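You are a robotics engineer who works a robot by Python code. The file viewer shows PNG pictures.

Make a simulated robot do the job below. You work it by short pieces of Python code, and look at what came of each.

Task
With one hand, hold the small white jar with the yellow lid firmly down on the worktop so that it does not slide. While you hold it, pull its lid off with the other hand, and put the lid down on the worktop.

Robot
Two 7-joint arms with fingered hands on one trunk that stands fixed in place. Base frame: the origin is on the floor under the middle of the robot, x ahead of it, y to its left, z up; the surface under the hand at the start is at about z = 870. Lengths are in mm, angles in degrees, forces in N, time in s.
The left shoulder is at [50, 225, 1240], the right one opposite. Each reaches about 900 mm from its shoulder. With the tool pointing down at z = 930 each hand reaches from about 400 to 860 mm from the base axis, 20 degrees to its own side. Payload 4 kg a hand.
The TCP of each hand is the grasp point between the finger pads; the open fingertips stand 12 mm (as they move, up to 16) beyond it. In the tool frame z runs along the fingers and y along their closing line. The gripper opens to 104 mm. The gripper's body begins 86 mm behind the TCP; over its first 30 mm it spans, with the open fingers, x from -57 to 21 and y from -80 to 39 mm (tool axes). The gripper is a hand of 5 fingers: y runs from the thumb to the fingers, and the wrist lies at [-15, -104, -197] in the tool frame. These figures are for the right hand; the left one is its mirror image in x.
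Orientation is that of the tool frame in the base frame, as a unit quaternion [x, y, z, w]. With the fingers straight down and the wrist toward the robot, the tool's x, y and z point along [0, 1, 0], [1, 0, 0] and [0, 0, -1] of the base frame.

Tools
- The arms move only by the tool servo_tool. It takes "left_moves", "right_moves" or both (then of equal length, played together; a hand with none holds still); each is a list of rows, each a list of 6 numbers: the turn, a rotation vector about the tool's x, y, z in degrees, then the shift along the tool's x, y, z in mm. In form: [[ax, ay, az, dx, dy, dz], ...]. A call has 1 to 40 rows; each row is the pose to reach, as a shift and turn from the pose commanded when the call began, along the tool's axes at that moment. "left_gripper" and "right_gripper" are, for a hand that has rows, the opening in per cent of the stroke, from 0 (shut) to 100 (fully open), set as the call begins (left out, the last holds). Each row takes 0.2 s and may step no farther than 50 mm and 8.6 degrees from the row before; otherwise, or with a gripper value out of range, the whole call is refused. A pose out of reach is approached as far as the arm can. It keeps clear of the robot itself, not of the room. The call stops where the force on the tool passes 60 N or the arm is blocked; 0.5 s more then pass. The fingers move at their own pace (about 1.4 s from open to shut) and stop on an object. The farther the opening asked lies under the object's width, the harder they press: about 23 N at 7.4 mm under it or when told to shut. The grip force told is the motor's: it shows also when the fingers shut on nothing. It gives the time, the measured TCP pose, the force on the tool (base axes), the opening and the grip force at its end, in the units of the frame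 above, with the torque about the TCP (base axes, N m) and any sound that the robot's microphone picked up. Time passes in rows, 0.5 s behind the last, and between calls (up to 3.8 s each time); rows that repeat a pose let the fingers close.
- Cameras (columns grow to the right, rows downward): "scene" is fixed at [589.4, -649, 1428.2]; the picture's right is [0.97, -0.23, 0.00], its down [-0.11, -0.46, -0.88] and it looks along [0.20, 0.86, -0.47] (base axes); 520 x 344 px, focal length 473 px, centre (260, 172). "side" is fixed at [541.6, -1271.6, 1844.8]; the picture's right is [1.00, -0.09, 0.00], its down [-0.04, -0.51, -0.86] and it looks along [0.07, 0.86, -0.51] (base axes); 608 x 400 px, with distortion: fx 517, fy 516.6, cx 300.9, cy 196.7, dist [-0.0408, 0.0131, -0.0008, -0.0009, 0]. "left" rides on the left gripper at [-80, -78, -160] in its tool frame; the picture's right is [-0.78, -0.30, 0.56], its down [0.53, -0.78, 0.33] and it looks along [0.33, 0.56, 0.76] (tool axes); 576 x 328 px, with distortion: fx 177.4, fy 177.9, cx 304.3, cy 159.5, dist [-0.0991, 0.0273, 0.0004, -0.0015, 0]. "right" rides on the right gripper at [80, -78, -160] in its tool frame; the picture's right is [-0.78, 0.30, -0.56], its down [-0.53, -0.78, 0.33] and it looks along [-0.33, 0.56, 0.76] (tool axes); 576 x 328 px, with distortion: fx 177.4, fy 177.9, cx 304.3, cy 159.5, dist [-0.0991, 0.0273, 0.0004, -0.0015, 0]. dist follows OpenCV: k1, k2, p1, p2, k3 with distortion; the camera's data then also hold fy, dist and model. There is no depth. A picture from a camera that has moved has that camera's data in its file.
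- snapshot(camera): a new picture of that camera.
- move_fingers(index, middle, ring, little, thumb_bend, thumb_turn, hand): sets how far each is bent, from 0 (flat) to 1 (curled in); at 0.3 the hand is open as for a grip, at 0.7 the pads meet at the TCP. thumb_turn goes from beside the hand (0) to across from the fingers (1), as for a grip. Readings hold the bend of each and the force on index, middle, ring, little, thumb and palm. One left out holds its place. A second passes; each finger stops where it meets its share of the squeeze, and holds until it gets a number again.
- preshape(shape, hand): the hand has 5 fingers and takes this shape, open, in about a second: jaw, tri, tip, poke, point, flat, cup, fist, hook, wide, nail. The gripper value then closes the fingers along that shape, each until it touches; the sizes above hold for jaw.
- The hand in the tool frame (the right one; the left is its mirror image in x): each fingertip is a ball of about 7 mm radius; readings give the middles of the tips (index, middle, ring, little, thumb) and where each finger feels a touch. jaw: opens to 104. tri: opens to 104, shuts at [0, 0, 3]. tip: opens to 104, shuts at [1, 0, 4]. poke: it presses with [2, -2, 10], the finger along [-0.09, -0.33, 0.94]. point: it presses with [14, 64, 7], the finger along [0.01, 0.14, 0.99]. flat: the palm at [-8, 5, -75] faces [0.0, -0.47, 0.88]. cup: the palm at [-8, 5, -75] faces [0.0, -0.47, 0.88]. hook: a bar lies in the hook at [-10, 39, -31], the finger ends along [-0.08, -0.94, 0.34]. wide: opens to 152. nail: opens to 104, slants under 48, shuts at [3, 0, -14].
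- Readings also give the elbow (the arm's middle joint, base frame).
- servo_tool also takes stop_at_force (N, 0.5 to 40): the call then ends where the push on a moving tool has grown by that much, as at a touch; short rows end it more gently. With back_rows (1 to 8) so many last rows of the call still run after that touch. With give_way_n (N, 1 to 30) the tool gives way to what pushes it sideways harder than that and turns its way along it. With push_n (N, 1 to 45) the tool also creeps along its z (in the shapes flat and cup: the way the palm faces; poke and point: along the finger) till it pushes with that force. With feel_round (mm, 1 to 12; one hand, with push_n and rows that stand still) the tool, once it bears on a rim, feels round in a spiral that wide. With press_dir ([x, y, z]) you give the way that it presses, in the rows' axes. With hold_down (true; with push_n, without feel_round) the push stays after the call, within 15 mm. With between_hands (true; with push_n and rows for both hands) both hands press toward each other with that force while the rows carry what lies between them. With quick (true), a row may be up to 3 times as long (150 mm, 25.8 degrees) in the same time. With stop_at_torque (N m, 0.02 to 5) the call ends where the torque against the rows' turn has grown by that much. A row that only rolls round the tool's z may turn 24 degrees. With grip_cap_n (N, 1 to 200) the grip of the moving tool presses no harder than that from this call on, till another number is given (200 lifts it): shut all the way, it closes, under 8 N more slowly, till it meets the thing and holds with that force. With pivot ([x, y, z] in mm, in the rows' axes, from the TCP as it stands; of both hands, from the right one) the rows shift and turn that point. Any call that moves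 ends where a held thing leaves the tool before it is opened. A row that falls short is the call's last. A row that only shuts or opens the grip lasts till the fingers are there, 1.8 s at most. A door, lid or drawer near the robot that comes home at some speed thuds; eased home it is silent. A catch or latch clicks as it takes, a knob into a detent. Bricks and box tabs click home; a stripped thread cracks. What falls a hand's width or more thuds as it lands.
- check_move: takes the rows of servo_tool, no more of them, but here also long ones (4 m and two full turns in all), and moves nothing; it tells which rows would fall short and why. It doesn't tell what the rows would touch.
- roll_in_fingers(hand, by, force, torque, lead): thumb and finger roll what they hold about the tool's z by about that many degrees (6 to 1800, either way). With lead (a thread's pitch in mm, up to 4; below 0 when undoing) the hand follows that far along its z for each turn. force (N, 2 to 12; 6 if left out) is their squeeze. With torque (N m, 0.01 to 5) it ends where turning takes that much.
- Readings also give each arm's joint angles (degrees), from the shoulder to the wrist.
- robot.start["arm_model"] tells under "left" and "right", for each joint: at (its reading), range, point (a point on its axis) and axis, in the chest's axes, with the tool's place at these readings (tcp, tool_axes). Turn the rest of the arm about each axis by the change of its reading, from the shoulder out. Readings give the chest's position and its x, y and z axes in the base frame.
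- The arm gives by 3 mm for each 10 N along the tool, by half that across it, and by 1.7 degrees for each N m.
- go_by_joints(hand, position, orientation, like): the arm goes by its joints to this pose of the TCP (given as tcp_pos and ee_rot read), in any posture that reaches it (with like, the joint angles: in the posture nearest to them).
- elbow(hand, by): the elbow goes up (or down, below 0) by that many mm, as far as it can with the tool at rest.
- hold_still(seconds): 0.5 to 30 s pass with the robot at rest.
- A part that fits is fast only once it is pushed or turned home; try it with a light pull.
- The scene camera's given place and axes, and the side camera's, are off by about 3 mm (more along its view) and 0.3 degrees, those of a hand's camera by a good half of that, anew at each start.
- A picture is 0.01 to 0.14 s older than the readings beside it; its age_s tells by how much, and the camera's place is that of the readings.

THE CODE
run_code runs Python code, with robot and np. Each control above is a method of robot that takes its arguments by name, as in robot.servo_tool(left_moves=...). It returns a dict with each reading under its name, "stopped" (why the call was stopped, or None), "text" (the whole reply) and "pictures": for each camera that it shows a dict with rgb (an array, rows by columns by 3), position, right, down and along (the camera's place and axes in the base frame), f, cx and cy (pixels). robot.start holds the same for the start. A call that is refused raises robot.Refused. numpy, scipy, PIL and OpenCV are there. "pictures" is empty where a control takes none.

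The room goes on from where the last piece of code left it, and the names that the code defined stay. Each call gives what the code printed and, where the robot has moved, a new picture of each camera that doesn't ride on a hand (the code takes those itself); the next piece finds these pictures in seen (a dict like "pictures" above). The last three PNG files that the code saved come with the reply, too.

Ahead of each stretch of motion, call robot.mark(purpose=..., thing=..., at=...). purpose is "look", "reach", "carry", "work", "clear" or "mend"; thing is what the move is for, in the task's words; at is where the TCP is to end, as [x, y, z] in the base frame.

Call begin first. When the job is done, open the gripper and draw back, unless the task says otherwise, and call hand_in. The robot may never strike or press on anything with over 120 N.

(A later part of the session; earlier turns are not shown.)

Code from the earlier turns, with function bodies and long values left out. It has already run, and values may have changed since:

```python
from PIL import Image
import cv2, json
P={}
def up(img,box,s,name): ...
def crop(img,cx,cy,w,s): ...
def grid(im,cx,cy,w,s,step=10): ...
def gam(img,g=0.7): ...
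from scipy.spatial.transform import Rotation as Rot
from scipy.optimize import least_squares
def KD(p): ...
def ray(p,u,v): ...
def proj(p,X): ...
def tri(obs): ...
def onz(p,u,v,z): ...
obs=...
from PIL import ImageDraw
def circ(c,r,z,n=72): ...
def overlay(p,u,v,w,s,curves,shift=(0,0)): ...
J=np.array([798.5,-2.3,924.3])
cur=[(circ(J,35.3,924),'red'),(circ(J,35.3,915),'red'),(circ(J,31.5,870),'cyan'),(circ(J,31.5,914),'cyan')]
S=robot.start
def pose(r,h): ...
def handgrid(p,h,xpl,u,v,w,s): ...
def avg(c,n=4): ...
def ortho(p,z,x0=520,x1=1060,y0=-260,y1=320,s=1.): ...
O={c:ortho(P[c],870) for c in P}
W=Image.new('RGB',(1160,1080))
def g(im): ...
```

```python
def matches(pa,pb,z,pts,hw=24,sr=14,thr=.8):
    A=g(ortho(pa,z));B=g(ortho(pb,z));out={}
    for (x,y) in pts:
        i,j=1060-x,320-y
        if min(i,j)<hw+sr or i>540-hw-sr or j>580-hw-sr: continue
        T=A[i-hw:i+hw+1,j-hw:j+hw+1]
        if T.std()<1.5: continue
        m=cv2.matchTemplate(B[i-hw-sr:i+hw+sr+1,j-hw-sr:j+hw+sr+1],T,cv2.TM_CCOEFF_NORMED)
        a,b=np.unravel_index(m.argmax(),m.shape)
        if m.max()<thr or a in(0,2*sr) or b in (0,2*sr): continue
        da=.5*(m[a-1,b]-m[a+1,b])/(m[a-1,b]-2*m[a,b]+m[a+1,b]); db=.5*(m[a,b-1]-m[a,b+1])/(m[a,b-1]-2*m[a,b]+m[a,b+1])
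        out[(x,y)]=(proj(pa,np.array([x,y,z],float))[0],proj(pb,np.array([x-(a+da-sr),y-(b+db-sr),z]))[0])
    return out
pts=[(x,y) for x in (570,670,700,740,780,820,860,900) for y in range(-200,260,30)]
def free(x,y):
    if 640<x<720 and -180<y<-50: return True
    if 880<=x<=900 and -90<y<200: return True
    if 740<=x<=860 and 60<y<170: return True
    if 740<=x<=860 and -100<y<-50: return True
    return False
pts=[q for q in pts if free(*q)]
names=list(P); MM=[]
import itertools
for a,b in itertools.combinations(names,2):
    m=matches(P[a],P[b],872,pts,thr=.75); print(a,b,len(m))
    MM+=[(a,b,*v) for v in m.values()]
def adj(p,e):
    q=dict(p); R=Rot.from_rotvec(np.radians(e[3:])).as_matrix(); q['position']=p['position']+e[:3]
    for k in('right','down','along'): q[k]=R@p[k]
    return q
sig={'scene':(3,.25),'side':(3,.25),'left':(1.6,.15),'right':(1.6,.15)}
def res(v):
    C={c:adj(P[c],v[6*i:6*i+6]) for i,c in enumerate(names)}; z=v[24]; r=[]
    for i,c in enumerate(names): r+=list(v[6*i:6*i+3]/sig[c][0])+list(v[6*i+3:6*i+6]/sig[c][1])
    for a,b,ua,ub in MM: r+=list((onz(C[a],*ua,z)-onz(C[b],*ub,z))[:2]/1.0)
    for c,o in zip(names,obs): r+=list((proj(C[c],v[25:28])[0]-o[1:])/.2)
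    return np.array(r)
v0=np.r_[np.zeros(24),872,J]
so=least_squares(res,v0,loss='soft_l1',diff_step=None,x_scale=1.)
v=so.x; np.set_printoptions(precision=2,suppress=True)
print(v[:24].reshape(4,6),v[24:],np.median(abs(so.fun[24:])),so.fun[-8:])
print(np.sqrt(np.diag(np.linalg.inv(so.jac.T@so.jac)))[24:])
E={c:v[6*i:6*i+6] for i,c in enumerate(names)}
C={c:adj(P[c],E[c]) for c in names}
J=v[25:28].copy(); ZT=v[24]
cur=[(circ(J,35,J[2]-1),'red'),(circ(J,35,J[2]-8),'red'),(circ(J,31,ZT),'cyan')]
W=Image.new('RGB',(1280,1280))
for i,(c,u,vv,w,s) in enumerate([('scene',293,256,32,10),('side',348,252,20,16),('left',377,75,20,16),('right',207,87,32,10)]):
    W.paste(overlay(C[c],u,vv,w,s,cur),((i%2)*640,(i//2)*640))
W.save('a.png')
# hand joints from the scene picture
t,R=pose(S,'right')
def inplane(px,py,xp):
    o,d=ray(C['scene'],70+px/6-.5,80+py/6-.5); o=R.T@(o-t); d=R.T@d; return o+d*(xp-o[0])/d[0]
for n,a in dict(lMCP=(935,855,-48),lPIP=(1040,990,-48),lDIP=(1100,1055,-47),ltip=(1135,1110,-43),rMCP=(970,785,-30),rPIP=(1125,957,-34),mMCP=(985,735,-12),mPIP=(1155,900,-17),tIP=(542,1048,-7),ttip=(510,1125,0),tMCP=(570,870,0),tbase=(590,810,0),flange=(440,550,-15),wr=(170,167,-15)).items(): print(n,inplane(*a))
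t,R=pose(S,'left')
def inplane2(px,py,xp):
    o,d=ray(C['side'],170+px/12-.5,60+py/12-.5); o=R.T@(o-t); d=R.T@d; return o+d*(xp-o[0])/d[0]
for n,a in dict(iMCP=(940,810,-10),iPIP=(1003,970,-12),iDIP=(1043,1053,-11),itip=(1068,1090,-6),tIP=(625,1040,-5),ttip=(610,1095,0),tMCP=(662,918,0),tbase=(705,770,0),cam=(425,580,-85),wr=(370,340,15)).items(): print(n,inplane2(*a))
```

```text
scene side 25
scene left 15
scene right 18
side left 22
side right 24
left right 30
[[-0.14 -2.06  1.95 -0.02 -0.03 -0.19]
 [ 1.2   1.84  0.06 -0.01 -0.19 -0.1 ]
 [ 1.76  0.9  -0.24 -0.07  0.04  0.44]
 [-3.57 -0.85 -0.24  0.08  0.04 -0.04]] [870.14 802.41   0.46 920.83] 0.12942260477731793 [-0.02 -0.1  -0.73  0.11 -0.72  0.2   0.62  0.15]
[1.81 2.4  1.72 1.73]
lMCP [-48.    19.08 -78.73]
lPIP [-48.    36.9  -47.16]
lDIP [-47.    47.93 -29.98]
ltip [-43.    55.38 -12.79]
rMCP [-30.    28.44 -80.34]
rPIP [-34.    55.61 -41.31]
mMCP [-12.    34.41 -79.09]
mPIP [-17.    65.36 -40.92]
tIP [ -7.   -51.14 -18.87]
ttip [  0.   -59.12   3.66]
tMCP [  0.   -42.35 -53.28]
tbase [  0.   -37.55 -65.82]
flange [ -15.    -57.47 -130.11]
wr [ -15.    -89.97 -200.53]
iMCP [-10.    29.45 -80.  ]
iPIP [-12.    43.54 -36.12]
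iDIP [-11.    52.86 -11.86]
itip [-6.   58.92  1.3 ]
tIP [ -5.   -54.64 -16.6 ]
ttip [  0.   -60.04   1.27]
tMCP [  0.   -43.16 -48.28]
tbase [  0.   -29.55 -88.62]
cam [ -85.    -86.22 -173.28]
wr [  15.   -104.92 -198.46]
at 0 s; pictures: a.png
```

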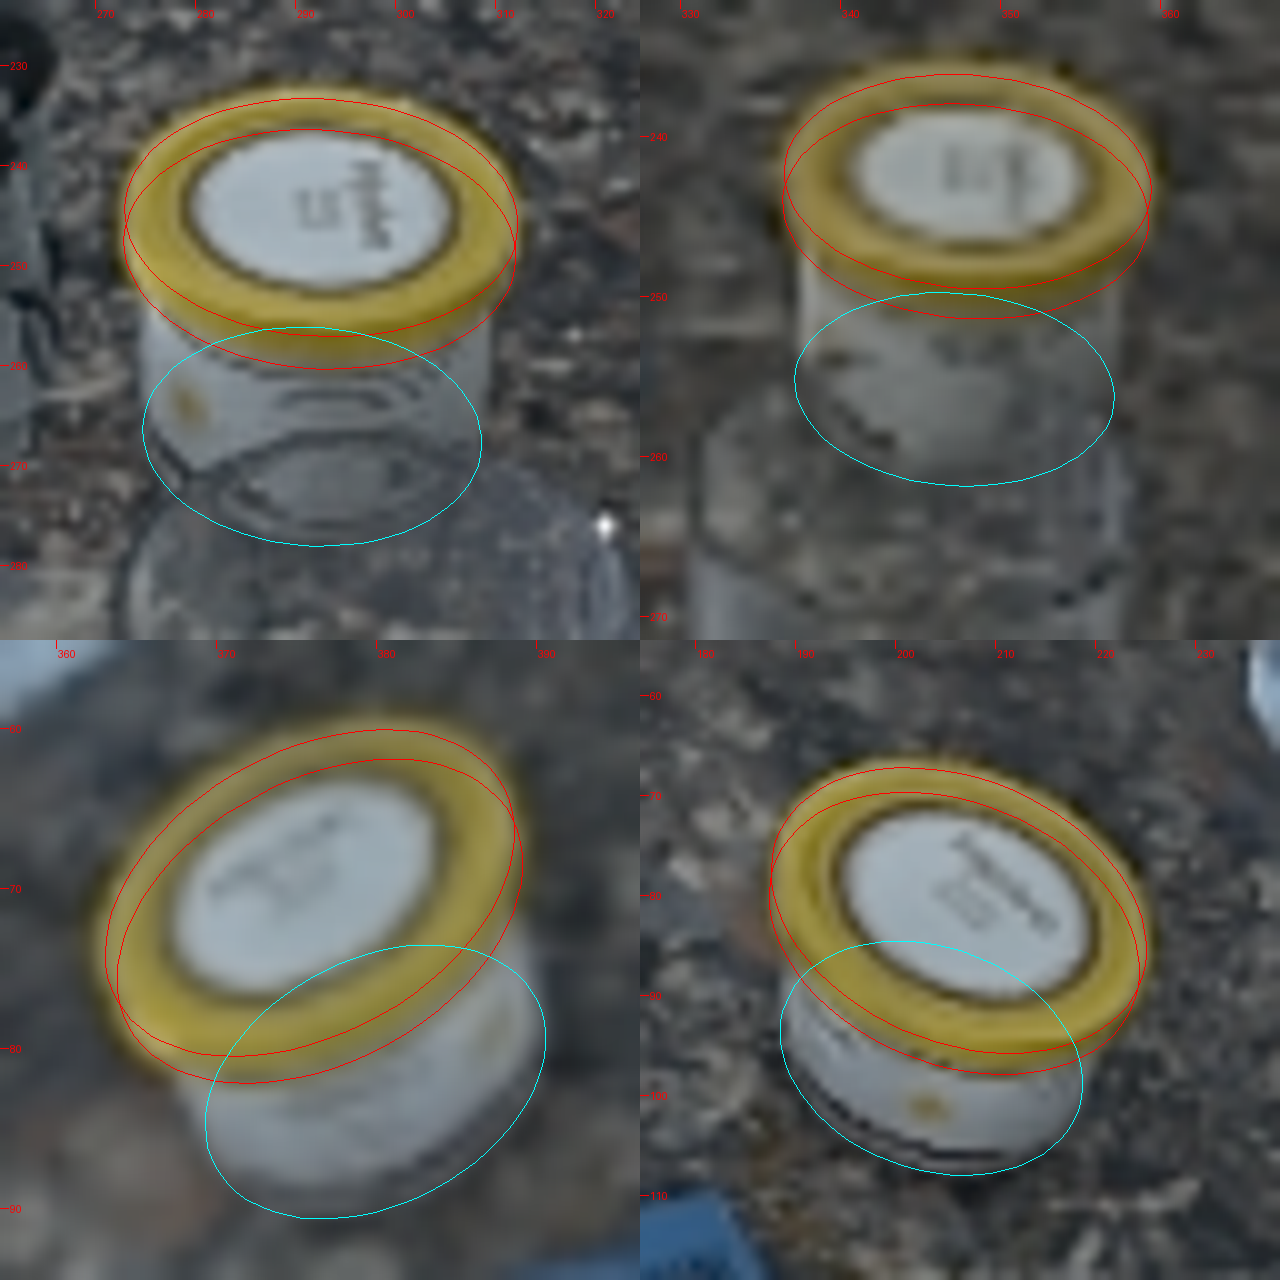

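```python
def frame(hand,psi,th,roll=0):
    # psi: heading of the fingers, toward the other side; th: slope below level; roll>0: thumb side lower
    s=-1 if hand=='left' else 1
    ps,th,ro=np.radians([psi,th,roll])
    f=np.array([np.cos(ps),s*np.sin(ps),0]); y=np.array([np.sin(ps),-s*np.cos(ps),0]); up_=np.array([0,0,1.])
    z=f*np.cos(th)-up_*np.sin(th); R=np.stack([np.cross(y,z),y,z],1)
    ax=np.cross(y,up_); return Rot.from_rotvec(ax*ro).as_matrix()@R
def row(p0,R0,p,R):
    return [float(a) for a in np.r_[np.degrees(Rot.from_matrix(R0.T@R).as_rotvec()),R0.T@(np.array(p)-p0)]]
SH={'left':np.array([50,225,1240.]),'right':np.array([50,-225,1240.])}
def wd(h,p,R): return np.linalg.norm(p+R@np.array([15 if h=='left' else -15,-104,-197])-SH[h])
for h,p,a in [('left',[801,5,893],(70,36,0)),('left',[801,5,893],(80,36,0)),('left',[801,5,893],(85,36,0)),('right',[802,0,921],(80,68,0)),('right',[802,0,921],(85,68,3)),('right',[802,0,921],(90,68,3)),('right',[802,0,921],(95,65,3)),('right',[802,0,921],(100,65,3))]:
    R=frame(h,*a); p=np.array(p,float)
    r=robot.check_move(**{h+'_moves':[row(*pose(S,h),p+[0,0,80],R),row(*pose(S,h),p,R)]})
    print(h,a,round(wd(h,p,R)),r['text'])
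```

```text
left (70, 36, 0) 651 every row is in reach
left fingertips at the last pose, as now bent (base frame): [[858.0, 19.0, 898.0], [856.0, 28.0, 883.0], [852.0, 41.0, 872.0], [841.0, 63.0, 871.0], [747.0, -17.0, 893.0]]
left (80, 36, 0) 669 every row is in reach
left fingertips at the last pose, as now bent (base frame): [[860.0, 9.0, 898.0], [859.0, 18.0, 883.0], [858.0, 32.0, 872.0], [851.0, 55.0, 871.0], [744.0, -7.0, 893.0]]
left (85, 36, 0) 681 every row is in reach
left fingertips at the last pose, as now bent (base frame): [[860.0, 4.0, 898.0], [860.0, 13.0, 883.0], [860.0, 27.0, 872.0], [855.0, 50.0, 871.0], [743.0, -2.0, 893.0]]
right (80, 68, 0) 669 every row is in reach
right fingertips at the last pose, as now bent (base frame): [[860.0, -3.0, 921.0], [858.0, -18.0, 913.0], [855.0, -35.0, 911.0], [849.0, -56.0, 923.0], [743.0, 12.0, 919.0]]
right (85, 68, 3) 665 every row is in reach
right fingertips at the last pose, as now bent (base frame): [[860.0, 2.0, 924.0], [860.0, -13.0, 916.0], [858.0, -31.0, 914.0], [854.0, -51.0, 926.0], [743.0, 6.0, 916.0]]
right (90, 68, 3) 670 every row is in reach
right fingertips at the last pose, as now bent (base frame): [[859.0, 7.0, 924.0], [861.0, -8.0, 916.0], [861.0, -25.0, 914.0], [858.0, -46.0, 926.0], [743.0, 1.0, 916.0]]
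right (95, 65, 3) 676 every row is in reach
right fingertips at the last pose, as now bent (base frame): [[859.0, 12.0, 924.0], [861.0, -3.0, 916.0], [863.0, -20.0, 912.0], [862.0, -41.0, 923.0], [743.0, -4.0, 916.0]]
right (100, 65, 3) 684 every row is in reach
right fingertips at the last pose, as now bent (base frame): [[857.0, 17.0, 924.0], [861.0, 3.0, 916.0], [865.0, -14.0, 912.0], [866.0, -36.0, 923.0], [743.0, -9.0, 916.0]]
at 0 s; pictures: scene, side
```

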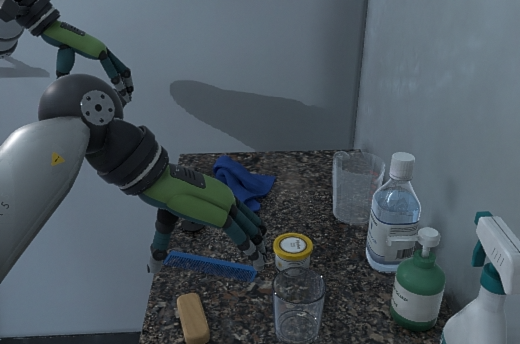

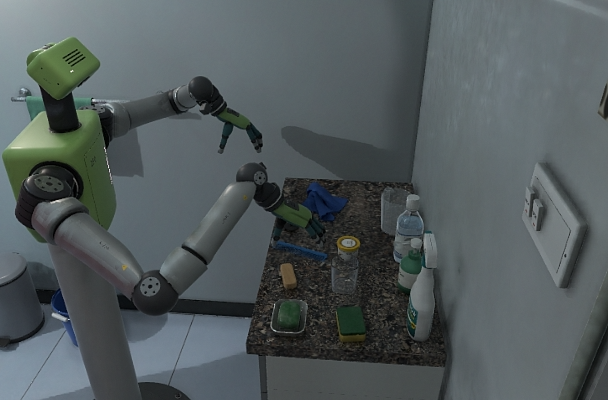

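```python
robot.mark(purpose='reach',thing='small white jar',at=[801,5,893])
r=robot.preshape(shape='tri',hand='left'); print(r['text'])
p=avg('side',3); ps=avg('scene',3); pl=avg('left',1)
grid(crop(gam(p['rgb'],.6),235,125,40,12),235,125,40,12).save('a.png')
grid(crop(gam(ps['rgb'],.6),90,65,60,8),90,65,60,8).save('b.png')
up(gam(pl['rgb']),(150,60,450,300),4,'c.png')
```

```text
time_s: 0.9
left_tcp_pos: [482.7, 209.1, 1147.0]
left_ee_rot: [0.708, 0.706, -0.001, 0.0]
left_wrist_force: [-0.1, -0.2, 0.1]
left_ft_torque: [-0.03, -0.01, -0.01]
left_finger_gap: 101.8
left_gripper_force: 0.0
left_shape: tri
left_bend: [0.31, 0.3, 0.93, 0.92, 0.3, 0.97]
left_finger forces: [0.0, 0.0, 0.0, 0.0, 0.0, 0.0]
left_fingertips: [[-9.3, 58.0, 3.3], [9.1, 59.8, 4.5], [25.5, -6.8, -52.1], [36.8, -8.5, -56.5], [0.0, -58.9, 2.4]]
left_joint angles: [78.7, 54.8, -55.8, 126.0, 64.6, -98.4, 61.1]
left_elbow: [266.1, 502.4, 1211.3]
right_tcp_pos: [628.3, -200.7, 1077.8]
right_ee_rot: [0.707, 0.707, 0.0, 0.0]
right_wrist_force: [-0.1, 0.5, 0.6]
right_ft_torque: [0.01, -0.01, -0.02]
right_finger_gap: 103.6
right_gripper_force: 0.1
right_shape: jaw
right_bend: [0.3, 0.3, 0.3, 0.3, 0.3, 0.97]
right_finger forces: [0.1, 0.0, 0.0, 0.0, 0.1, 0.0]
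right_fingertips: [[6.5, 57.7, 3.3], [-11.0, 59.0, 3.6], [-27.5, 59.5, 0.1], [-42.8, 56.8, -18.6], [0.5, -58.9, 1.7]]
right_joint angles: [64.3, 37.2, -47.2, 98.4, 44.6, -91.2, 41.8]
right_elbow: [315.8, -423.7, 1124.2]
chest position: [0.4, 0.3, 1240.0]
chest axes: [[1.0, 0.0, 0.0], [0.0, 1.0, 0.0], [0.0, 0.0, 1.0]]
at 1 s; pictures: scene, side, a.png, b.png, c.png
```

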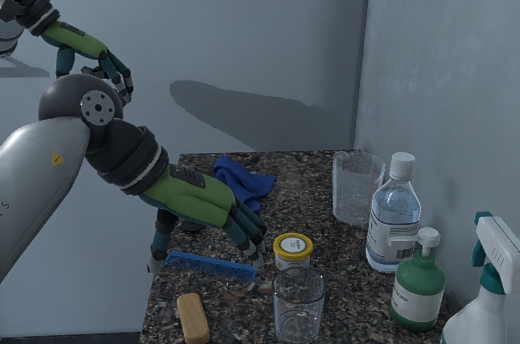

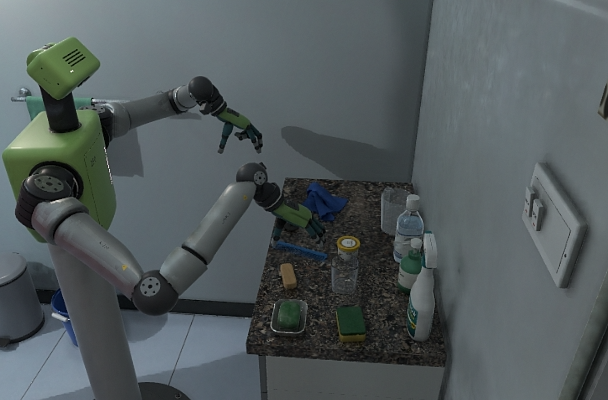

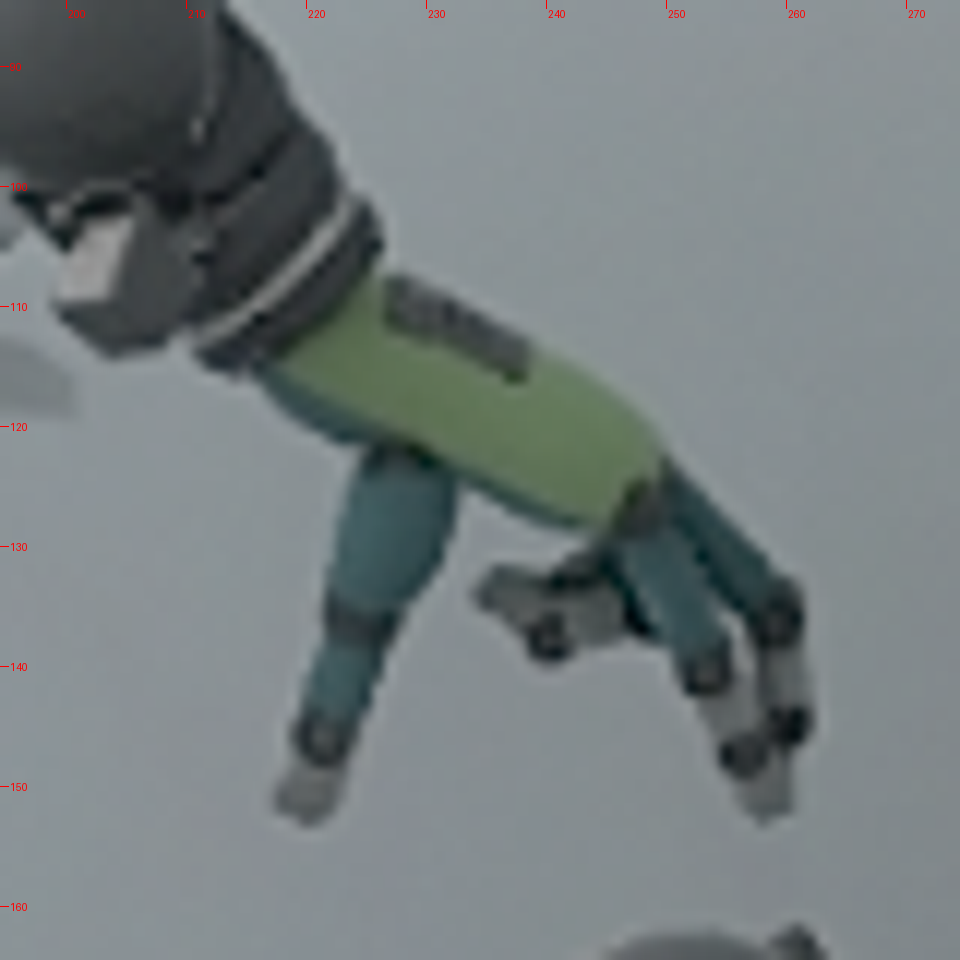

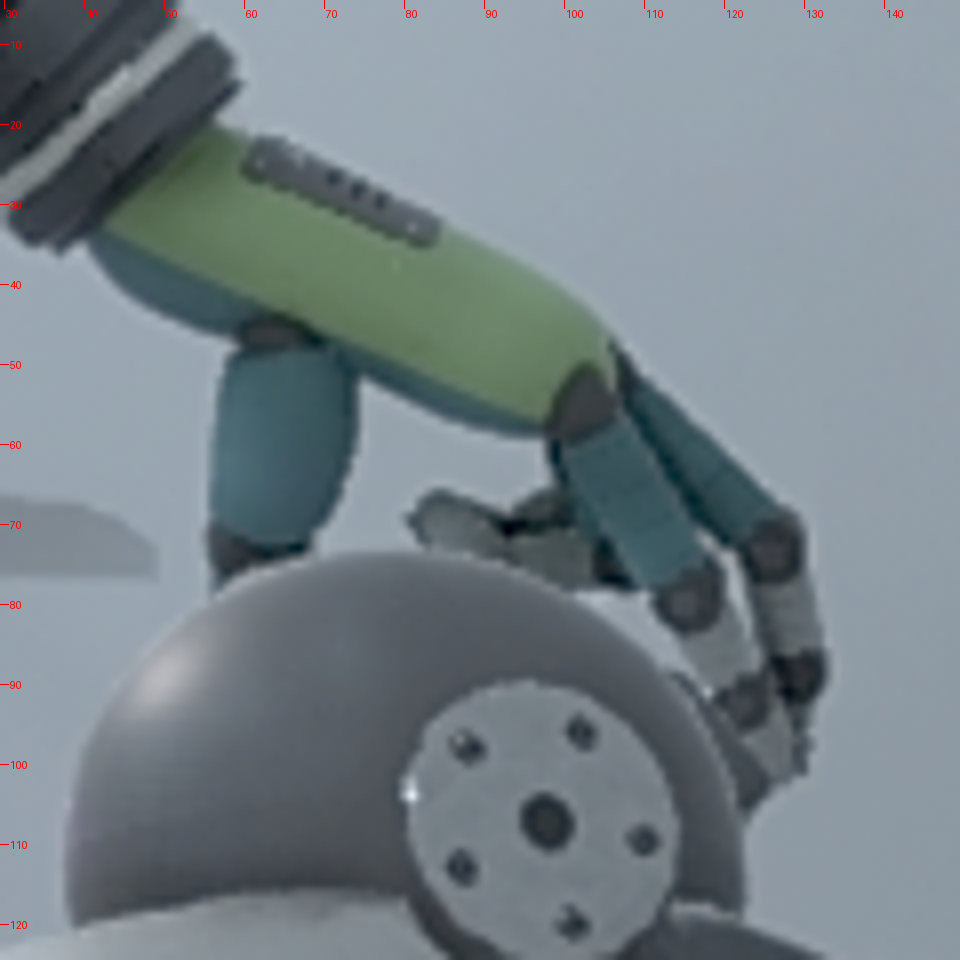

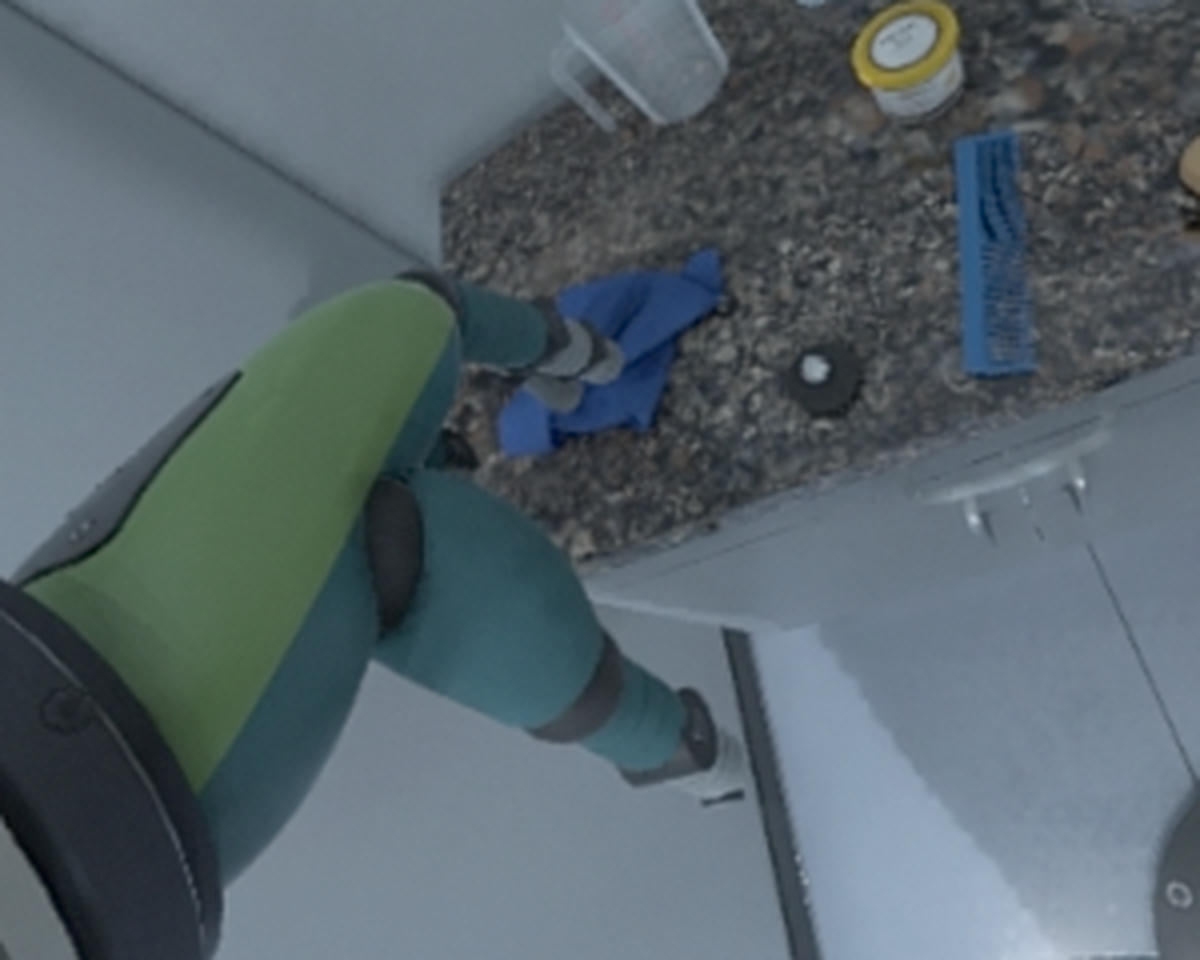

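```python
t,R=pose(S,'left'); psc=adj(ps,E['scene'])
def ip(px,py,xp):
    o,d=ray(psc,30+px/8-.5,5+py/8-.5); o=R.T@(o-t); d=R.T@d; return o+d*(xp-o[0])/d[0]
for n,a in dict(iMCP=(585,400,-12),iPIP=(690,597,-11),iDIP=(745,700,-10),itip=(778,755,-9.3),mPIP=(772,545,9),mDIP=(795,675,9),rPIP=(622,565,28),rtip=(440,520,25.5),tbase=(280,335,0),tMCP=(258,560,0)).items(): print(n,ip(*a))
CH={'i':([(12,29,-80),(11,44.5,-37),(10,53,-12),(9.3,58,3.3)],[9,8,7.2,7]),
    'm':([(-8,33,-80),(-9,62,-40),(-9,62,-14),(-9.1,59.8,4.5)],[9,8,7.2,7]),
    't':([(0,-30,-89),(0,-43,-48),(0,-54,-17),(0,-59,2.4)],[15,10,8.5,7.5]),
    'r':([(-29,28,-80),(-28,30,-35),(-27,7,-40),(-25.5,-6.8,-52)],[9,8,7.2,7]),
    'l':([(-48,19,-80),(-44,21,-45),(-40,4,-46),(-37,-8.5,-56.5)],[9,8,7.2,7]),
    'itip':([(12,29,-80),(7,44.5,-37),(4,53,-12),(2,58,3.3)],[9,8,7.2,7]),
    'mc':([(-8,33,-80),(-9,32,-31),(-9,6,-38),(-9,-7,-50)],[9,8,7.2,7])}
def samp(k,n=5):
    p,r=CH[k]; p=np.array(p,float); u=np.linspace(0,len(p)-1,(len(p)-1)*n+1)
    return np.stack([np.interp(u,range(len(p)),p[:,i]) for i in range(3)],1),np.interp(u,range(len(p)),r)
SP={k:samp(k) for k in CH}
body=[((x,y,z),11) for x in(10,-8,-28,-47) for y,z in((22,-84),(5,-93),(-15,-103),(-35,-113))]+[((-15,-62,-137),42),((-15,-80,-163),42),((-15,-104,-197),45),((86,-86,-173),28),((50,-86,-170),15)]
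SP['b']=(np.array([b[0] for b in body],float),np.array([b[1] for b in body],float))
def rotf(k,a):
    p,r=SP[k]; b=p[0]; s=-1 if k=='t' else 1; c,sn=np.cos(a),np.sin(a)*s
    q=p-b; return b+np.stack([q[:,0],q[:,1]*c-q[:,2]*sn,q[:,1]*sn+q[:,2]*c],1),r
def W_(h,p,R,q):
    q=q*[-1,1,1] if h=='left' else q
    return p+q@R.T
JC=np.array([802.3,0.4]); RB,RL,ZL0,ZL1=31.5,35.7,913,921
def dcyl(q,r,rad,z0,z1):
    a=np.hypot(q[:,0]-JC[0],q[:,1]-JC[1])-rad; b=np.maximum(z0-q[:,2],q[:,2]-z1)
    return np.hypot(np.maximum(a,0),np.maximum(b,0))+np.minimum(np.maximum(a,b),0)-r
def close(h,p,R,k,cyl):
    lo,hi=-.1,.55
    A=np.linspace(lo,hi,14); prev=lo
    for a in A:
        q,r=rotf(k,a)
        if dcyl(W_(h,p,R,q),r,*cyl).min()<0: hi=a;lo=prev;break
        prev=a
    for _ in range(9):
        a=(lo+hi)/2; q,r=rotf(k,a)
        if dcyl(W_(h,p,R,q),r,*cyl).min()<0: hi=a
        else: lo=a
    q,r=rotf(k,lo); q=W_(h,p,R,q); return q,r,int(dcyl(q,r,*cyl).argmin()),lo
def place(h,psi,th,ro,f0,y0,z):
    s=-1 if h=='left' else 1; a=np.radians(psi)
    f=np.array([np.cos(a),s*np.sin(a),0]); y=np.array([np.sin(a),-s*np.cos(a),0])
    return np.r_[JC,z]-f*f0-y*y0,frame(h,psi,th,ro),f,y
def evalL(shape,psi,th,ro,f0,y0,z):
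    p,R,f,y=place('left',psi,th,ro,f0,y0,z); o={};parts={}
    mv,fx={'tri':(['i','m','t'],['r','l','b']),'tip':(['itip','t'],['mc','r','l','b']),'mid':(['m','t'],['r','l','b'])}[shape]
    for k in mv:
        q,r,i,a=close('left',p,R,k,(RB,870,913)); parts[k]=(q,r); c=q[i]-np.r_[JC,870]
        o[k]=dict(az=np.degrees(np.arctan2(-c@f,abs(c@y))),h=c[2],i=i,lid=dcyl(q,r,RL,ZL0,ZL1).min(),tab=(q[:,2]-r).min()-870)
    for k in fx:
        q,r=SP[k]; q=W_('left',p,R,q); parts[k]=(q,r)
        o[k]=dict(lid=min(dcyl(q,r,RL,ZL0,ZL1).min(),dcyl(q,r,RB,870,913).min()),tab=(q[:,2]-r).min()-870)
    return o,parts,wd('left',p,R)
def show(o): print('   ',{k:{a:round(float(b),1) for a,b in v.items()} for k,v in o.items()})
for a in [('tri',75,35,0,10,0,893),('tri',75,35,3,14,0,891),('tri',70,35,4,14,-10,891),('tri',70,35,4,12,-15,891),('tri',70,33,2,12,-15,892),('tip',75,38,0,10,0,890),('tip',75,38,0,10,-8,890),('mid',75,36,3,7,0,893)]:
    o,_,w=evalL(*a); print(a,round(w)); show(o)
```

```text
iMCP [-12.    29.41 -80.93]
iPIP [-11.    44.99 -36.43]
iDIP [-10.    53.51 -11.91]
itip [-9.3  58.96  1.63]
mPIP [  9.    62.79 -41.36]
mDIP [  9.    64.04 -10.96]
rPIP [ 28.    28.2  -33.57]
rtip [ 25.5   -9.06 -47.01]
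tbase [  0.   -31.18 -95.08]
tMCP [  0.   -44.36 -47.37]
('tri', 75, 35, 0, 10, 0, 893) 658
    {'i': {'az': 9.0, 'h': 32.1, 'i': 12.0, 'lid': -1.9, 'tab': 19.2}, 'm': {'az': 12.3, 'h': 10.7, 'i': 15.0, 'lid': 18.6, 'tab': 3.7}, 't': {'az': 6.9, 'h': 19.3, 'i': 15.0, 'lid': 4.3, 'tab': 11.8}, 'r': {'lid': 19.8, 'tab': 12.1}, 'l': {'lid': 32.0, 'tab': 4.8}, 'b': {'lid': 38.5, 'tab': 21.7}}
('tri', 75, 35, 3, 14, 0, 891) 655
    {'i': {'az': 11.2, 'h': 30.1, 'i': 13.0, 'lid': -0.9, 'tab': 19.3}, 'm': {'az': 18.4, 'h': 10.5, 'i': 15.0, 'lid': 19.0, 'tab': 3.5}, 't': {'az': 12.8, 'h': 15.3, 'i': 15.0, 'lid': 8.8, 'tab': 7.8}, 'r': {'lid': 23.8, 'tab': 11.7}, 'l': {'lid': 36.0, 'tab': 3.9}, 'b': {'lid': 40.6, 'tab': 20.8}}
('tri', 70, 35, 4, 14, -10, 891) 653
    {'i': {'az': 2.9, 'h': 25.9, 'i': 15.0, 'lid': 0.5, 'tab': 18.9}, 'm': {'az': 18.8, 'h': 10.6, 'i': 15.0, 'lid': 20.2, 'tab': 3.6}, 't': {'az': 14.5, 'h': 14.7, 'i': 15.0, 'lid': 7.5, 'tab': 7.2}, 'r': {'lid': 25.8, 'tab': 12.2}, 'l': {'lid': 37.3, 'tab': 4.3}, 'b': {'lid': 43.0, 'tab': 21.2}}
('tri', 70, 35, 4, 12, -15, 891) 658
    {'i': {'az': 0.1, 'h': 25.7, 'i': 15.0, 'lid': 0.9, 'tab': 18.7}, 'm': {'az': 16.3, 'h': 10.5, 'i': 15.0, 'lid': 20.6, 'tab': 3.5}, 't': {'az': 12.9, 'h': 15.0, 'i': 15.0, 'lid': 5.7, 'tab': 7.5}, 'r': {'lid': 25.4, 'tab': 12.2}, 'l': {'lid': 36.5, 'tab': 4.3}, 'b': {'lid': 43.0, 'tab': 21.2}}
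('tri', 70, 33, 2, 12, -15, 892) 660
    {'i': {'az': 0.3, 'h': 26.2, 'i': 15.0, 'lid': 1.5, 'tab': 19.2}, 'm': {'az': 15.5, 'h': 10.8, 'i': 15.0, 'lid': 21.2, 'tab': 3.8}, 't': {'az': 12.7, 'h': 17.9, 'i': 15.0, 'lid': 4.7, 'tab': 10.4}, 'r': {'lid': 25.5, 'tab': 10.6}, 'l': {'lid': 36.2, 'tab': 2.3}, 'b': {'lid': 44.3, 'tab': 18.1}}
('tip', 75, 38, 0, 10, 0, 890) 658
    {'itip': {'az': 7.4, 'h': 19.1, 'i': 14.0, 'lid': 1.0, 'tab': 9.8}, 't': {'az': 7.2, 'h': 16.0, 'i': 15.0, 'lid': 4.6, 'tab': 8.5}, 'mc': {'lid': 5.0, 'tab': 24.0}, 'r': {'lid': 19.8, 'tab': 11.5}, 'l': {'lid': 32.3, 'tab': 5.0}, 'b': {'lid': 36.3, 'tab': 23.7}}
('tip', 75, 38, 0, 10, -8, 890) 665
    {'itip': {'az': 3.4, 'h': 16.5, 'i': 15.0, 'lid': 3.2, 'tab': 9.5}, 't': {'az': 13.1, 'h': 19.1, 'i': 14.0, 'lid': 2.9, 'tab': 9.2}, 'mc': {'lid': 6.4, 'tab': 24.0}, 'r': {'lid': 21.3, 'tab': 11.5}, 'l': {'lid': 33.2, 'tab': 5.0}, 'b': {'lid': 38.6, 'tab': 23.7}}
('mid', 75, 36, 3, 7, 0, 893) 656
    {'m': {'az': 8.1, 'h': 12.6, 'i': 15.0, 'lid': 15.5, 'tab': 5.6}, 't': {'az': 2.6, 'h': 17.2, 'i': 15.0, 'lid': 3.9, 'tab': 9.7}, 'r': {'lid': 16.9, 'tab': 14.5}, 'l': {'lid': 29.2, 'tab': 7.0}, 'b': {'lid': 36.2, 'tab': 24.5}}
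at 1 s; pictures: none, as the robot has not moved
```

```python
def evalR(shape,psi,th,ro,f0,y0,z):
    p,R,f,y=place('right',psi,th,ro,f0,y0,z); o={};parts={}
    mv,fx={'tri':(['i','m','t'],['r','l','b']),'tip':(['itip','t'],['mc','r','l','b'])}[shape]
    for k in mv:
        q,r,i,a=close('right',p,R,k,(RL,ZL0,ZL1)); parts[k]=(q,r); c=q[i]-np.r_[JC,870]
        o[k]=dict(az=np.degrees(np.arctan2(-c@f,abs(c@y))),h=q[-1,2]-870,i=i,body=dcyl(q,r,RB,870,913).min())
        q2,r2=rotf(k,a-.09); parts[k+'o']=(W_('right',p,R,q2),r2)
    for k in fx:
        q,r=SP[k]; parts[k]=(W_('right',p,R,q),r)
    return o,parts,wd('right',p,R)
def between(A,B):
    o={}
    for a,(q,r) in A.items():
        for b,(s,u) in B.items():
            o[a+'-'+b]=float((np.linalg.norm(q[:,None]-s[None],axis=2)-r[:,None]-u[None]).min())
    return dict(sorted(o.items(),key=lambda x:x[1])[:5])
for L in [('tri',76,34,3,13,-12,891.5),('tri',80,35,4,14,-6,891)]:
  oL,pL,wL=evalL(*L); print(L,round(wL)); show(oL)
  for a in [('tri',85,72,3,2,0,923),('tri',90,70,3,2,0,923.5),('tri',90,70,3,6,0,923.5),('tri',85,75,4,6,0,923.5),('tri',90,72,4,6,8,923.5),('tri',80,72,2,8,0,923.5),('tip',90,68,2,3,0,923.5),('tip',85,68,2,6,0,923.5)]:
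    o,pR,w=evalR(*a); print(' ',a,round(w),{k:round(v,1) for k,v in between(pL,pR).items()}); show(o)
```

```text
('tri', 76, 34, 3, 13, -12, 891.5) 668
    {'i': {'az': 1.5, 'h': 26.0, 'i': 15.0, 'lid': 0.9, 'tab': 19.0}, 'm': {'az': 17.0, 'h': 10.6, 'i': 15.0, 'lid': 20.7, 'tab': 3.6}, 't': {'az': 13.4, 'h': 16.2, 'i': 15.0, 'lid': 6.2, 'tab': 8.7}, 'r': {'lid': 25.4, 'tab': 11.4}, 'l': {'lid': 36.6, 'tab': 3.3}, 'b': {'lid': 43.5, 'tab': 19.6}}
  ('tri', 85, 72, 3, 2, 0, 923) 667 {'t-t': 5.9, 't-to': 9.3, 'i-i': 9.9, 'i-io': 15.0, 'i-m': 15.0}
    {'i': {'az': -11.3, 'h': 51.1, 'i': 14.0, 'body': 6.8}, 'm': {'az': 10.9, 'h': 44.5, 'i': 15.0, 'body': 4.3}, 't': {'az': 3.5, 'h': 45.1, 'i': 13.0, 'body': 4.8}}
  ('tri', 90, 70, 3, 2, 0, 923.5) 670 {'i-i': 8.3, 't-t': 8.6, 't-to': 12.1, 'i-m': 12.5, 'i-io': 13.2}
    {'i': {'az': -12.5, 'h': 52.0, 'i': 15.0, 'body': 7.3}, 'm': {'az': 10.4, 'h': 44.8, 'i': 15.0, 'body': 4.4}, 't': {'az': 1.8, 'h': 45.7, 'i': 14.0, 'body': 4.8}}
  ('tri', 90, 70, 3, 6, 0, 923.5) 669 {'i-i': 10.8, 't-t': 10.9, 't-to': 14.2, 'i-m': 15.1, 'i-io': 15.5}
    {'i': {'az': -7.0, 'h': 52.1, 'i': 15.0, 'body': 7.4}, 'm': {'az': 15.9, 'h': 44.7, 'i': 15.0, 'body': 4.3}, 't': {'az': 7.1, 'h': 45.7, 'i': 14.0, 'body': 4.7}}
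  ('tri', 85, 75, 4, 6, 0, 923.5) 665 {'t-t': 8.2, 't-to': 11.2, 'b-b': 12.8, 'i-i': 13.0, 'i-io': 17.8}
    {'i': {'az': -6.5, 'h': 51.9, 'i': 15.0, 'body': 7.3}, 'm': {'az': 17.2, 'h': 45.9, 'i': 15.0, 'body': 4.6}, 't': {'az': 7.3, 'h': 44.8, 'i': 14.0, 'body': 4.5}}
  ('tri', 90, 72, 4, 6, 8, 923.5) 660 {'t-t': 10.0, 't-to': 12.6, 'i-i': 12.7, 'i-m': 17.2, 'i-io': 17.7}
    {'i': {'az': -6.4, 'h': 54.3, 'i': 15.0, 'body': 8.4}, 'm': {'az': 16.9, 'h': 47.1, 'i': 15.0, 'body': 4.9}, 't': {'az': 5.2, 'h': 44.6, 'i': 15.0, 'body': 4.3}}
  ('tri', 80, 72, 2, 8, 0, 923.5) 664 {'t-t': 8.1, 't-to': 10.8, 'i-i': 15.4, 'i-io': 20.0, 'b-b': 21.2}
    {'i': {'az': -4.1, 'h': 51.0, 'i': 15.0, 'body': 6.8}, 'm': {'az': 19.2, 'h': 44.1, 'i': 15.0, 'body': 4.3}, 't': {'az': 9.8, 'h': 46.3, 'i': 14.0, 'body': 4.9}}
  ('tip', 90, 68, 2, 3, 0, 923.5) 672 {'t-t': 9.7, 'i-itip': 10.8, 't-to': 13.2, 'i-itipo': 15.5, 'm-itip': 29.1}
    {'itip': {'az': -0.9, 'h': 49.2, 'i': 14.0, 'body': 6.2}, 't': {'az': 3.0, 'h': 46.5, 'i': 14.0, 'body': 5.1}}
  ('tip', 85, 68, 2, 6, 0, 923.5) 666 {'t-t': 9.1, 't-to': 12.2, 'i-itip': 14.5, 'i-itipo': 18.9, 'm-itip': 32.9}
    {'itip': {'az': 3.1, 'h': 49.2, 'i': 14.0, 'body': 6.2}, 't': {'az': 7.0, 'h': 46.5, 'i': 14.0, 'body': 5.0}}
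('tri', 80, 35, 4, 14, -6, 891) 671
    {'i': {'az': 6.8, 'h': 28.2, 'i': 14.0, 'lid': -0.3, 'tab': 19.2}, 'm': {'az': 18.4, 'h': 10.7, 'i': 15.0, 'lid': 19.5, 'tab': 3.7}, 't': {'az': 13.7, 'h': 14.6, 'i': 15.0, 'lid': 8.2, 'tab': 7.1}, 'r': {'lid': 24.9, 'tab': 12.2}, 'l': {'lid': 36.7, 'tab': 4.3}, 'b': {'lid': 41.9, 'tab': 21.2}}
  ('tri', 85, 72, 3, 2, 0, 923) 667 {'t-t': 8.5, 'i-i': 8.6, 't-to': 11.5, 'i-m': 13.6, 'i-io': 13.8}
    {'i': {'az': -11.3, 'h': 51.1, 'i': 14.0, 'body': 6.8}, 'm': {'az': 10.9, 'h': 44.5, 'i': 15.0, 'body': 4.3}, 't': {'az': 3.5, 'h': 45.1, 'i': 13.0, 'body': 4.8}}
  ('tri', 90, 70, 3, 2, 0, 923.5) 670 {'i-i': 7.0, 'i-m': 11.2, 't-t': 11.2, 'i-io': 12.2, 't-to': 14.5}
    {'i': {'az': -12.5, 'h': 52.0, 'i': 15.0, 'body': 7.3}, 'm': {'az': 10.4, 'h': 44.8, 'i': 15.0, 'body': 4.4}, 't': {'az': 1.8, 'h': 45.7, 'i': 14.0, 'body': 4.8}}
  ('tri', 90, 70, 3, 6, 0, 923.5) 669 {'i-i': 9.5, 't-t': 13.6, 'i-m': 13.7, 'i-io': 14.4, 't-to': 16.7}
    {'i': {'az': -7.0, 'h': 52.1, 'i': 15.0, 'body': 7.4}, 'm': {'az': 15.9, 'h': 44.7, 'i': 15.0, 'body': 4.3}, 't': {'az': 7.1, 'h': 45.7, 'i': 14.0, 'body': 4.7}}
  ('tri', 85, 75, 4, 6, 0, 923.5) 665 {'t-t': 10.9, 'i-i': 11.7, 't-to': 13.6, 'b-b': 16.1, 'i-io': 16.6}
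    {'i': {'az': -6.5, 'h': 51.9, 'i': 15.0, 'body': 7.3}, 'm': {'az': 17.2, 'h': 45.9, 'i': 15.0, 'body': 4.6}, 't': {'az': 7.3, 'h': 44.8, 'i': 14.0, 'body': 4.5}}
  ('tri', 90, 72, 4, 6, 8, 923.5) 660 {'i-i': 11.4, 't-t': 12.8, 't-to': 15.2, 'i-m': 15.8, 'i-io': 16.5}
    {'i': {'az': -6.4, 'h': 54.3, 'i': 15.0, 'body': 8.4}, 'm': {'az': 16.9, 'h': 47.1, 'i': 15.0, 'body': 4.9}, 't': {'az': 5.2, 'h': 44.6, 'i': 15.0, 'body': 4.3}}
  ('tri', 80, 72, 2, 8, 0, 923.5) 664 {'t-t': 10.8, 't-to': 13.2, 'i-i': 14.1, 'i-io': 18.8, 'i-m': 20.5}
    {'i': {'az': -4.1, 'h': 51.0, 'i': 15.0, 'body': 6.8}, 'm': {'az': 19.2, 'h': 44.1, 'i': 15.0, 'body': 4.3}, 't': {'az': 9.8, 'h': 46.3, 'i': 14.0, 'body': 4.9}}
  ('tip', 90, 68, 2, 3, 0, 923.5) 672 {'i-itip': 9.5, 't-t': 12.3, 'i-itipo': 14.4, 't-to': 15.7, 'm-itip': 27.6}
    {'itip': {'az': -0.9, 'h': 49.2, 'i': 14.0, 'body': 6.2}, 't': {'az': 3.0, 'h': 46.5, 'i': 14.0, 'body': 5.1}}
  ('tip', 85, 68, 2, 6, 0, 923.5) 666 {'t-t': 11.8, 'i-itip': 13.2, 't-to': 14.6, 'i-itipo': 17.7, 'm-itip': 31.7}
    {'itip': {'az': 3.1, 'h': 49.2, 'i': 14.0, 'body': 6.2}, 't': {'az': 7.0, 'h': 46.5, 'i': 14.0, 'body': 5.0}}
at 1 s; pictures: none, as the robot has not moved
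```

```python
from scipy.spatial.transform import Slerp
from scipy.interpolate import CubicSpline
LP=(72,35.5,3.5,14,-14,891.5); RP=(85,74,3,3,0,921.5)
oL,pL,wL=evalL('tri',*LP); show(oL); oR,pR,wR=evalR('tri',*RP); show(oR); print(wL,wR,between(pL,pR))
gL,RL_,fL,yL=place('left',*LP); gR,RR_,fR,yR=place('right',*RP)
def ease(n,a=.3):
    t=np.linspace(0,1,2001); v=np.clip(np.minimum(t,1-t)/a,0,1); v=v*v*(3-2*v)+.05; s=np.cumsum(v); s=(s-s[0])/(s[-1]-s[0])
    return np.interp(np.arange(1,n+1)/n,t,s)
def bez(pts,s):
    pts=[np.array(p,float) for p in pts]
    while len(pts)>1: pts=[a+(b-a)*s for a,b in zip(pts,pts[1:])]
    return pts[0]
def path(pts,R0,R1,n,a=.3):
    sl=Slerp([0,1],Rot.from_matrix([R0,R1])); return [(bez(pts,s),sl(min(s,1)).as_matrix()) for s in ease(n,a)]
def rows(c,pa): return [row(*c,p,R) for p,R in pa]
def steps(c,pa):
    q=[c]+pa; return max(np.linalg.norm(a[0]-b[0]) for a,b in zip(q,q[1:])),max(np.degrees(Rot.from_matrix(a[1].T@b[1]).magnitude()) for a,b in zip(q,q[1:]))
def openparts(h,p,R): return {k:(W_(h,p,R,SP[k][0]),SP[k][1]) for k in 'imtrlb'}
cmd={h:pose(r,h) for h in('left','right')}
preL=gL-RL_[:,2]*62; preR=gR-RR_[:,2]*85
paL=path([cmd['left'][0],preL-RL_[:,2]*90+[-40,0,20],preL],cmd['left'][1],RL_,16)
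paR=path([cmd['right'][0],preR-RR_[:,2]*60+[-20,-20,0],preR],cmd['right'][1],RR_,16)
print(preL,preR,steps(cmd['left'],paL),steps(cmd['right'],paR))
for a,b in zip(paL,paR):
    A=openparts('left',*a);B=openparts('right',*b)
    print(a[0],b[0],round(list(between(A,B).values())[0]),round(wd('left',*a)),round(wd('right',*b)),'low',round(min((q[:,2]-u).min() for q,u in A.values())),round(min((q[:,2]-u).min() for q,u in B.values())))
print(robot.check_move(left_moves=rows(cmd['left'],paL+[(gL,RL_)]*2),right_moves=rows(cmd['right'],paR+[(preR,RR_),(gR,RR_)]))['text'])
```

```text
{'i': {'az': 3.0, 'h': 25.9, 'i': 15.0, 'lid': 1.3, 'tab': 18.9}, 'm': {'az': 19.5, 'h': 10.8, 'i': 15.0, 'lid': 20.6, 'tab': 3.8}, 't': {'az': 15.5, 'h': 15.8, 'i': 15.0, 'lid': 6.1, 'tab': 8.3}, 'r': {'lid': 27.0, 'tab': 12.9}, 'l': {'lid': 38.2, 'tab': 5.1}, 'b': {'lid': 44.5, 'tab': 22.3}}
    {'i': {'az': -9.7, 'h': 49.4, 'i': 14.0, 'body': 6.4}, 'm': {'az': 12.8, 'h': 43.2, 'i': 15.0, 'body': 4.2}, 't': {'az': 4.7, 'h': 43.6, 'i': 13.0, 'body': 4.8}}
660.0237162776358 668.3990062689096 {'t-t': 4.266346212930063, 'b-b': 7.416653937838589, 't-to': 7.603296257176385, 'i-i': 11.697147184138302, 'i-io': 16.958597843494612}
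[793.6   65.37 927.44] [ 795.74  -25.56 1003.1 ] (np.float64(44.517685379357616), np.float64(4.964308909969586)) (np.float64(29.300282588309845), np.float64(1.4786836764058062))
[ 486.34  207.98 1144.81] [ 630.42 -198.64 1077.54] 229 348 478 low 1133 1066
[ 497.91  204.4  1137.83] [ 637.15 -192.09 1076.69] 221 355 484 low 1126 1065
[ 520.73  197.15 1123.94] [ 650.38 -179.16 1074.81] 205 372 497 low 1113 1063
[ 553.1   186.43 1103.93] [ 669.03 -160.84 1071.66] 182 396 515 low 1092 1060
[ 589.19  173.77 1081.14] [ 689.61 -140.43 1067.37] 159 425 536 low 1069 1056
[ 623.26  160.95 1059.06] [ 708.79 -121.17 1062.38] 138 454 555 low 1046 1051
[ 654.57  148.23 1038.12] [ 726.16 -103.5  1056.77] 121 481 573 low 1025 1045
[ 683.14  135.6  1018.34] [ 741.71  -87.39 1050.54] 107 508 589 low 1005 1039
[708.96 123.07 999.71] [ 755.45  -72.86 1043.7 ] 97 532 603 low 986 1032
[732.03 110.64 982.23] [ 767.37  -59.9  1036.23] 90 556 615 low 968 1024
[752.35  98.31 965.9 ] [ 777.47  -48.51 1028.14] 87 577 626 low 952 1016
[769.6   86.31 951.01] [ 785.62  -38.87 1019.61] 86 596 634 low 938 1007
[782.04  76.32 939.37] [ 791.11  -31.95 1011.99] 87 611 640 low 926 999
[789.34  69.65 932.  ] [ 794.1   -27.91 1006.64] 88 621 643 low 918 994
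[792.62  66.38 928.5 ] [ 795.37  -26.1  1003.94] 86 625 644 low 913 991
[793.6   65.37 927.44] [ 795.74  -25.56 1003.1 ] 85 626 645 low 911 990
every row is in reach
left fingertips at the last pose, as now bent (base frame): [[869.0, 28.0, 902.0], [868.0, 38.0, 887.0], [787.0, 69.0, 902.0], [783.0, 79.0, 895.0], [757.0, -2.0, 888.0]]
right fingertips at the last pose, as now bent (base frame): [[860.0, -1.0, 923.0], [860.0, -17.0, 918.0], [858.0, -34.0, 917.0], [854.0, -53.0, 931.0], [743.0, 4.0, 917.0]]
at 1 s; pictures: scene, side
```

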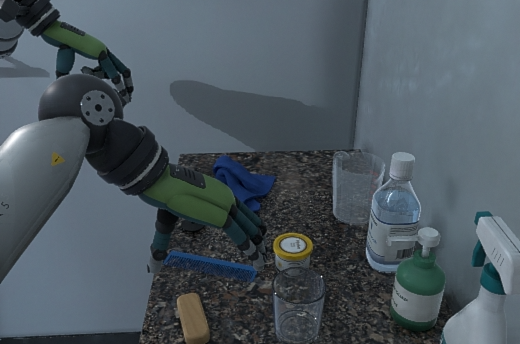

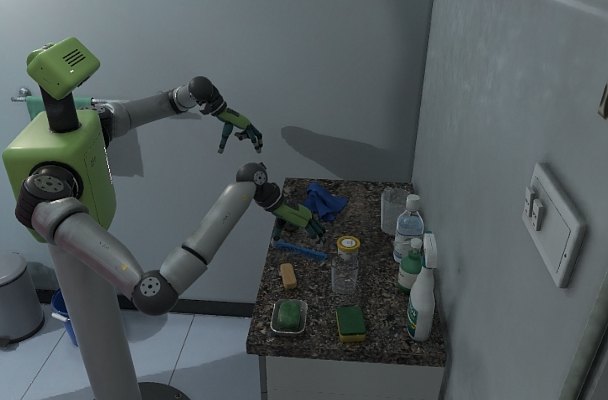

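```python
robot.mark(purpose='reach',thing='small white jar and its yellow lid',at=[float(a) for a in preL.round()])
r=robot.preshape(shape='tri',hand='right')
r=robot.servo_tool(left_moves=rows(cmd['left'],paL),right_moves=rows(cmd['right'],paR))
print(r['text']); cmd={'left':paL[-1],'right':paR[-1]}
for h in cmd:
    p,R=pose(r,h); print(h,p-cmd[h][0],np.degrees(Rot.from_matrix(R@cmd[h][1].T).as_rotvec()))
r1=r
P1={c:avg(c,3) for c in ['scene','side','left','right']}
up(gam(P1['left']['rgb']),(0,0,576,328),2,'a.png'); up(gam(P1['right']['rgb']),(0,0,576,328),2,'b.png')
```

```text
time_s: 5.3
left_tcp_pos: [794.8, 64.5, 929.1]
left_ee_rot: [0.535, 0.712, -0.245, 0.384]
left_wrist_force: [-0.3, 0.1, -0.5]
left_ft_torque: [0.0, 0.0, 0.02]
left_finger_gap: 101.8
left_gripper_force: 0.1
left_shape: tri
left_bend: [0.31, 0.3, 0.95, 0.96, 0.3, 0.97]
left_finger forces: [0.1, 0.1, 0.0, 0.1, 0.1, 0.0]
left_fingertips: [[-9.3, 58.0, 3.3], [9.1, 59.8, 4.5], [25.4, -7.3, -55.2], [37.9, -8.6, -61.1], [0.0, -60.3, 2.0]]
left_joint angles: [54.9, 18.0, -53.3, 53.1, 55.9, -22.6, 56.8]
left_elbow: [332.5, 317.9, 1056.6]
right_tcp_pos: [796.8, -26.1, 1004.4]
right_ee_rot: [0.727, 0.672, 0.12, -0.074]
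right_wrist_force: [-0.5, -0.8, -0.4]
right_ft_torque: [-0.01, 0.03, 0.02]
right_finger_gap: 102.3
right_gripper_force: 0.1
right_shape: tri
right_bend: [0.31, 0.3, 0.95, 0.96, 0.3, 0.97]
right_finger forces: [0.0, 0.0, 0.1, 0.0, 0.0, 0.1]
right_fingertips: [[8.6, 58.1, 2.9], [-9.2, 59.4, 3.3], [-24.5, -7.4, -55.5], [-36.8, -8.2, -62.4], [-0.2, -60.2, 2.0]]
right_joint angles: [70.3, 3.7, -48.8, 45.1, 35.0, -59.8, 41.9]
right_elbow: [387.6, -235.1, 1135.8]
left joints allow a turn about the tool's z of: [0.0, -70.0]
right joints allow a turn about the tool's z of: [40.0, -50.0]
chest position: [0.5, 0.3, 1240.0]
chest axes: [[1.0, 0.0, -0.0001], [0.0, 1.0, 0.0], [0.0001, 0.0, 1.0]]
left [ 1.2  -0.87  1.66] [ 0.4   0.07 -0.  ]
right [ 1.06 -0.54  1.3 ] [-0.08 -0.07  0.06]
at 5 s; pictures: scene, side, a.png, b.png
```

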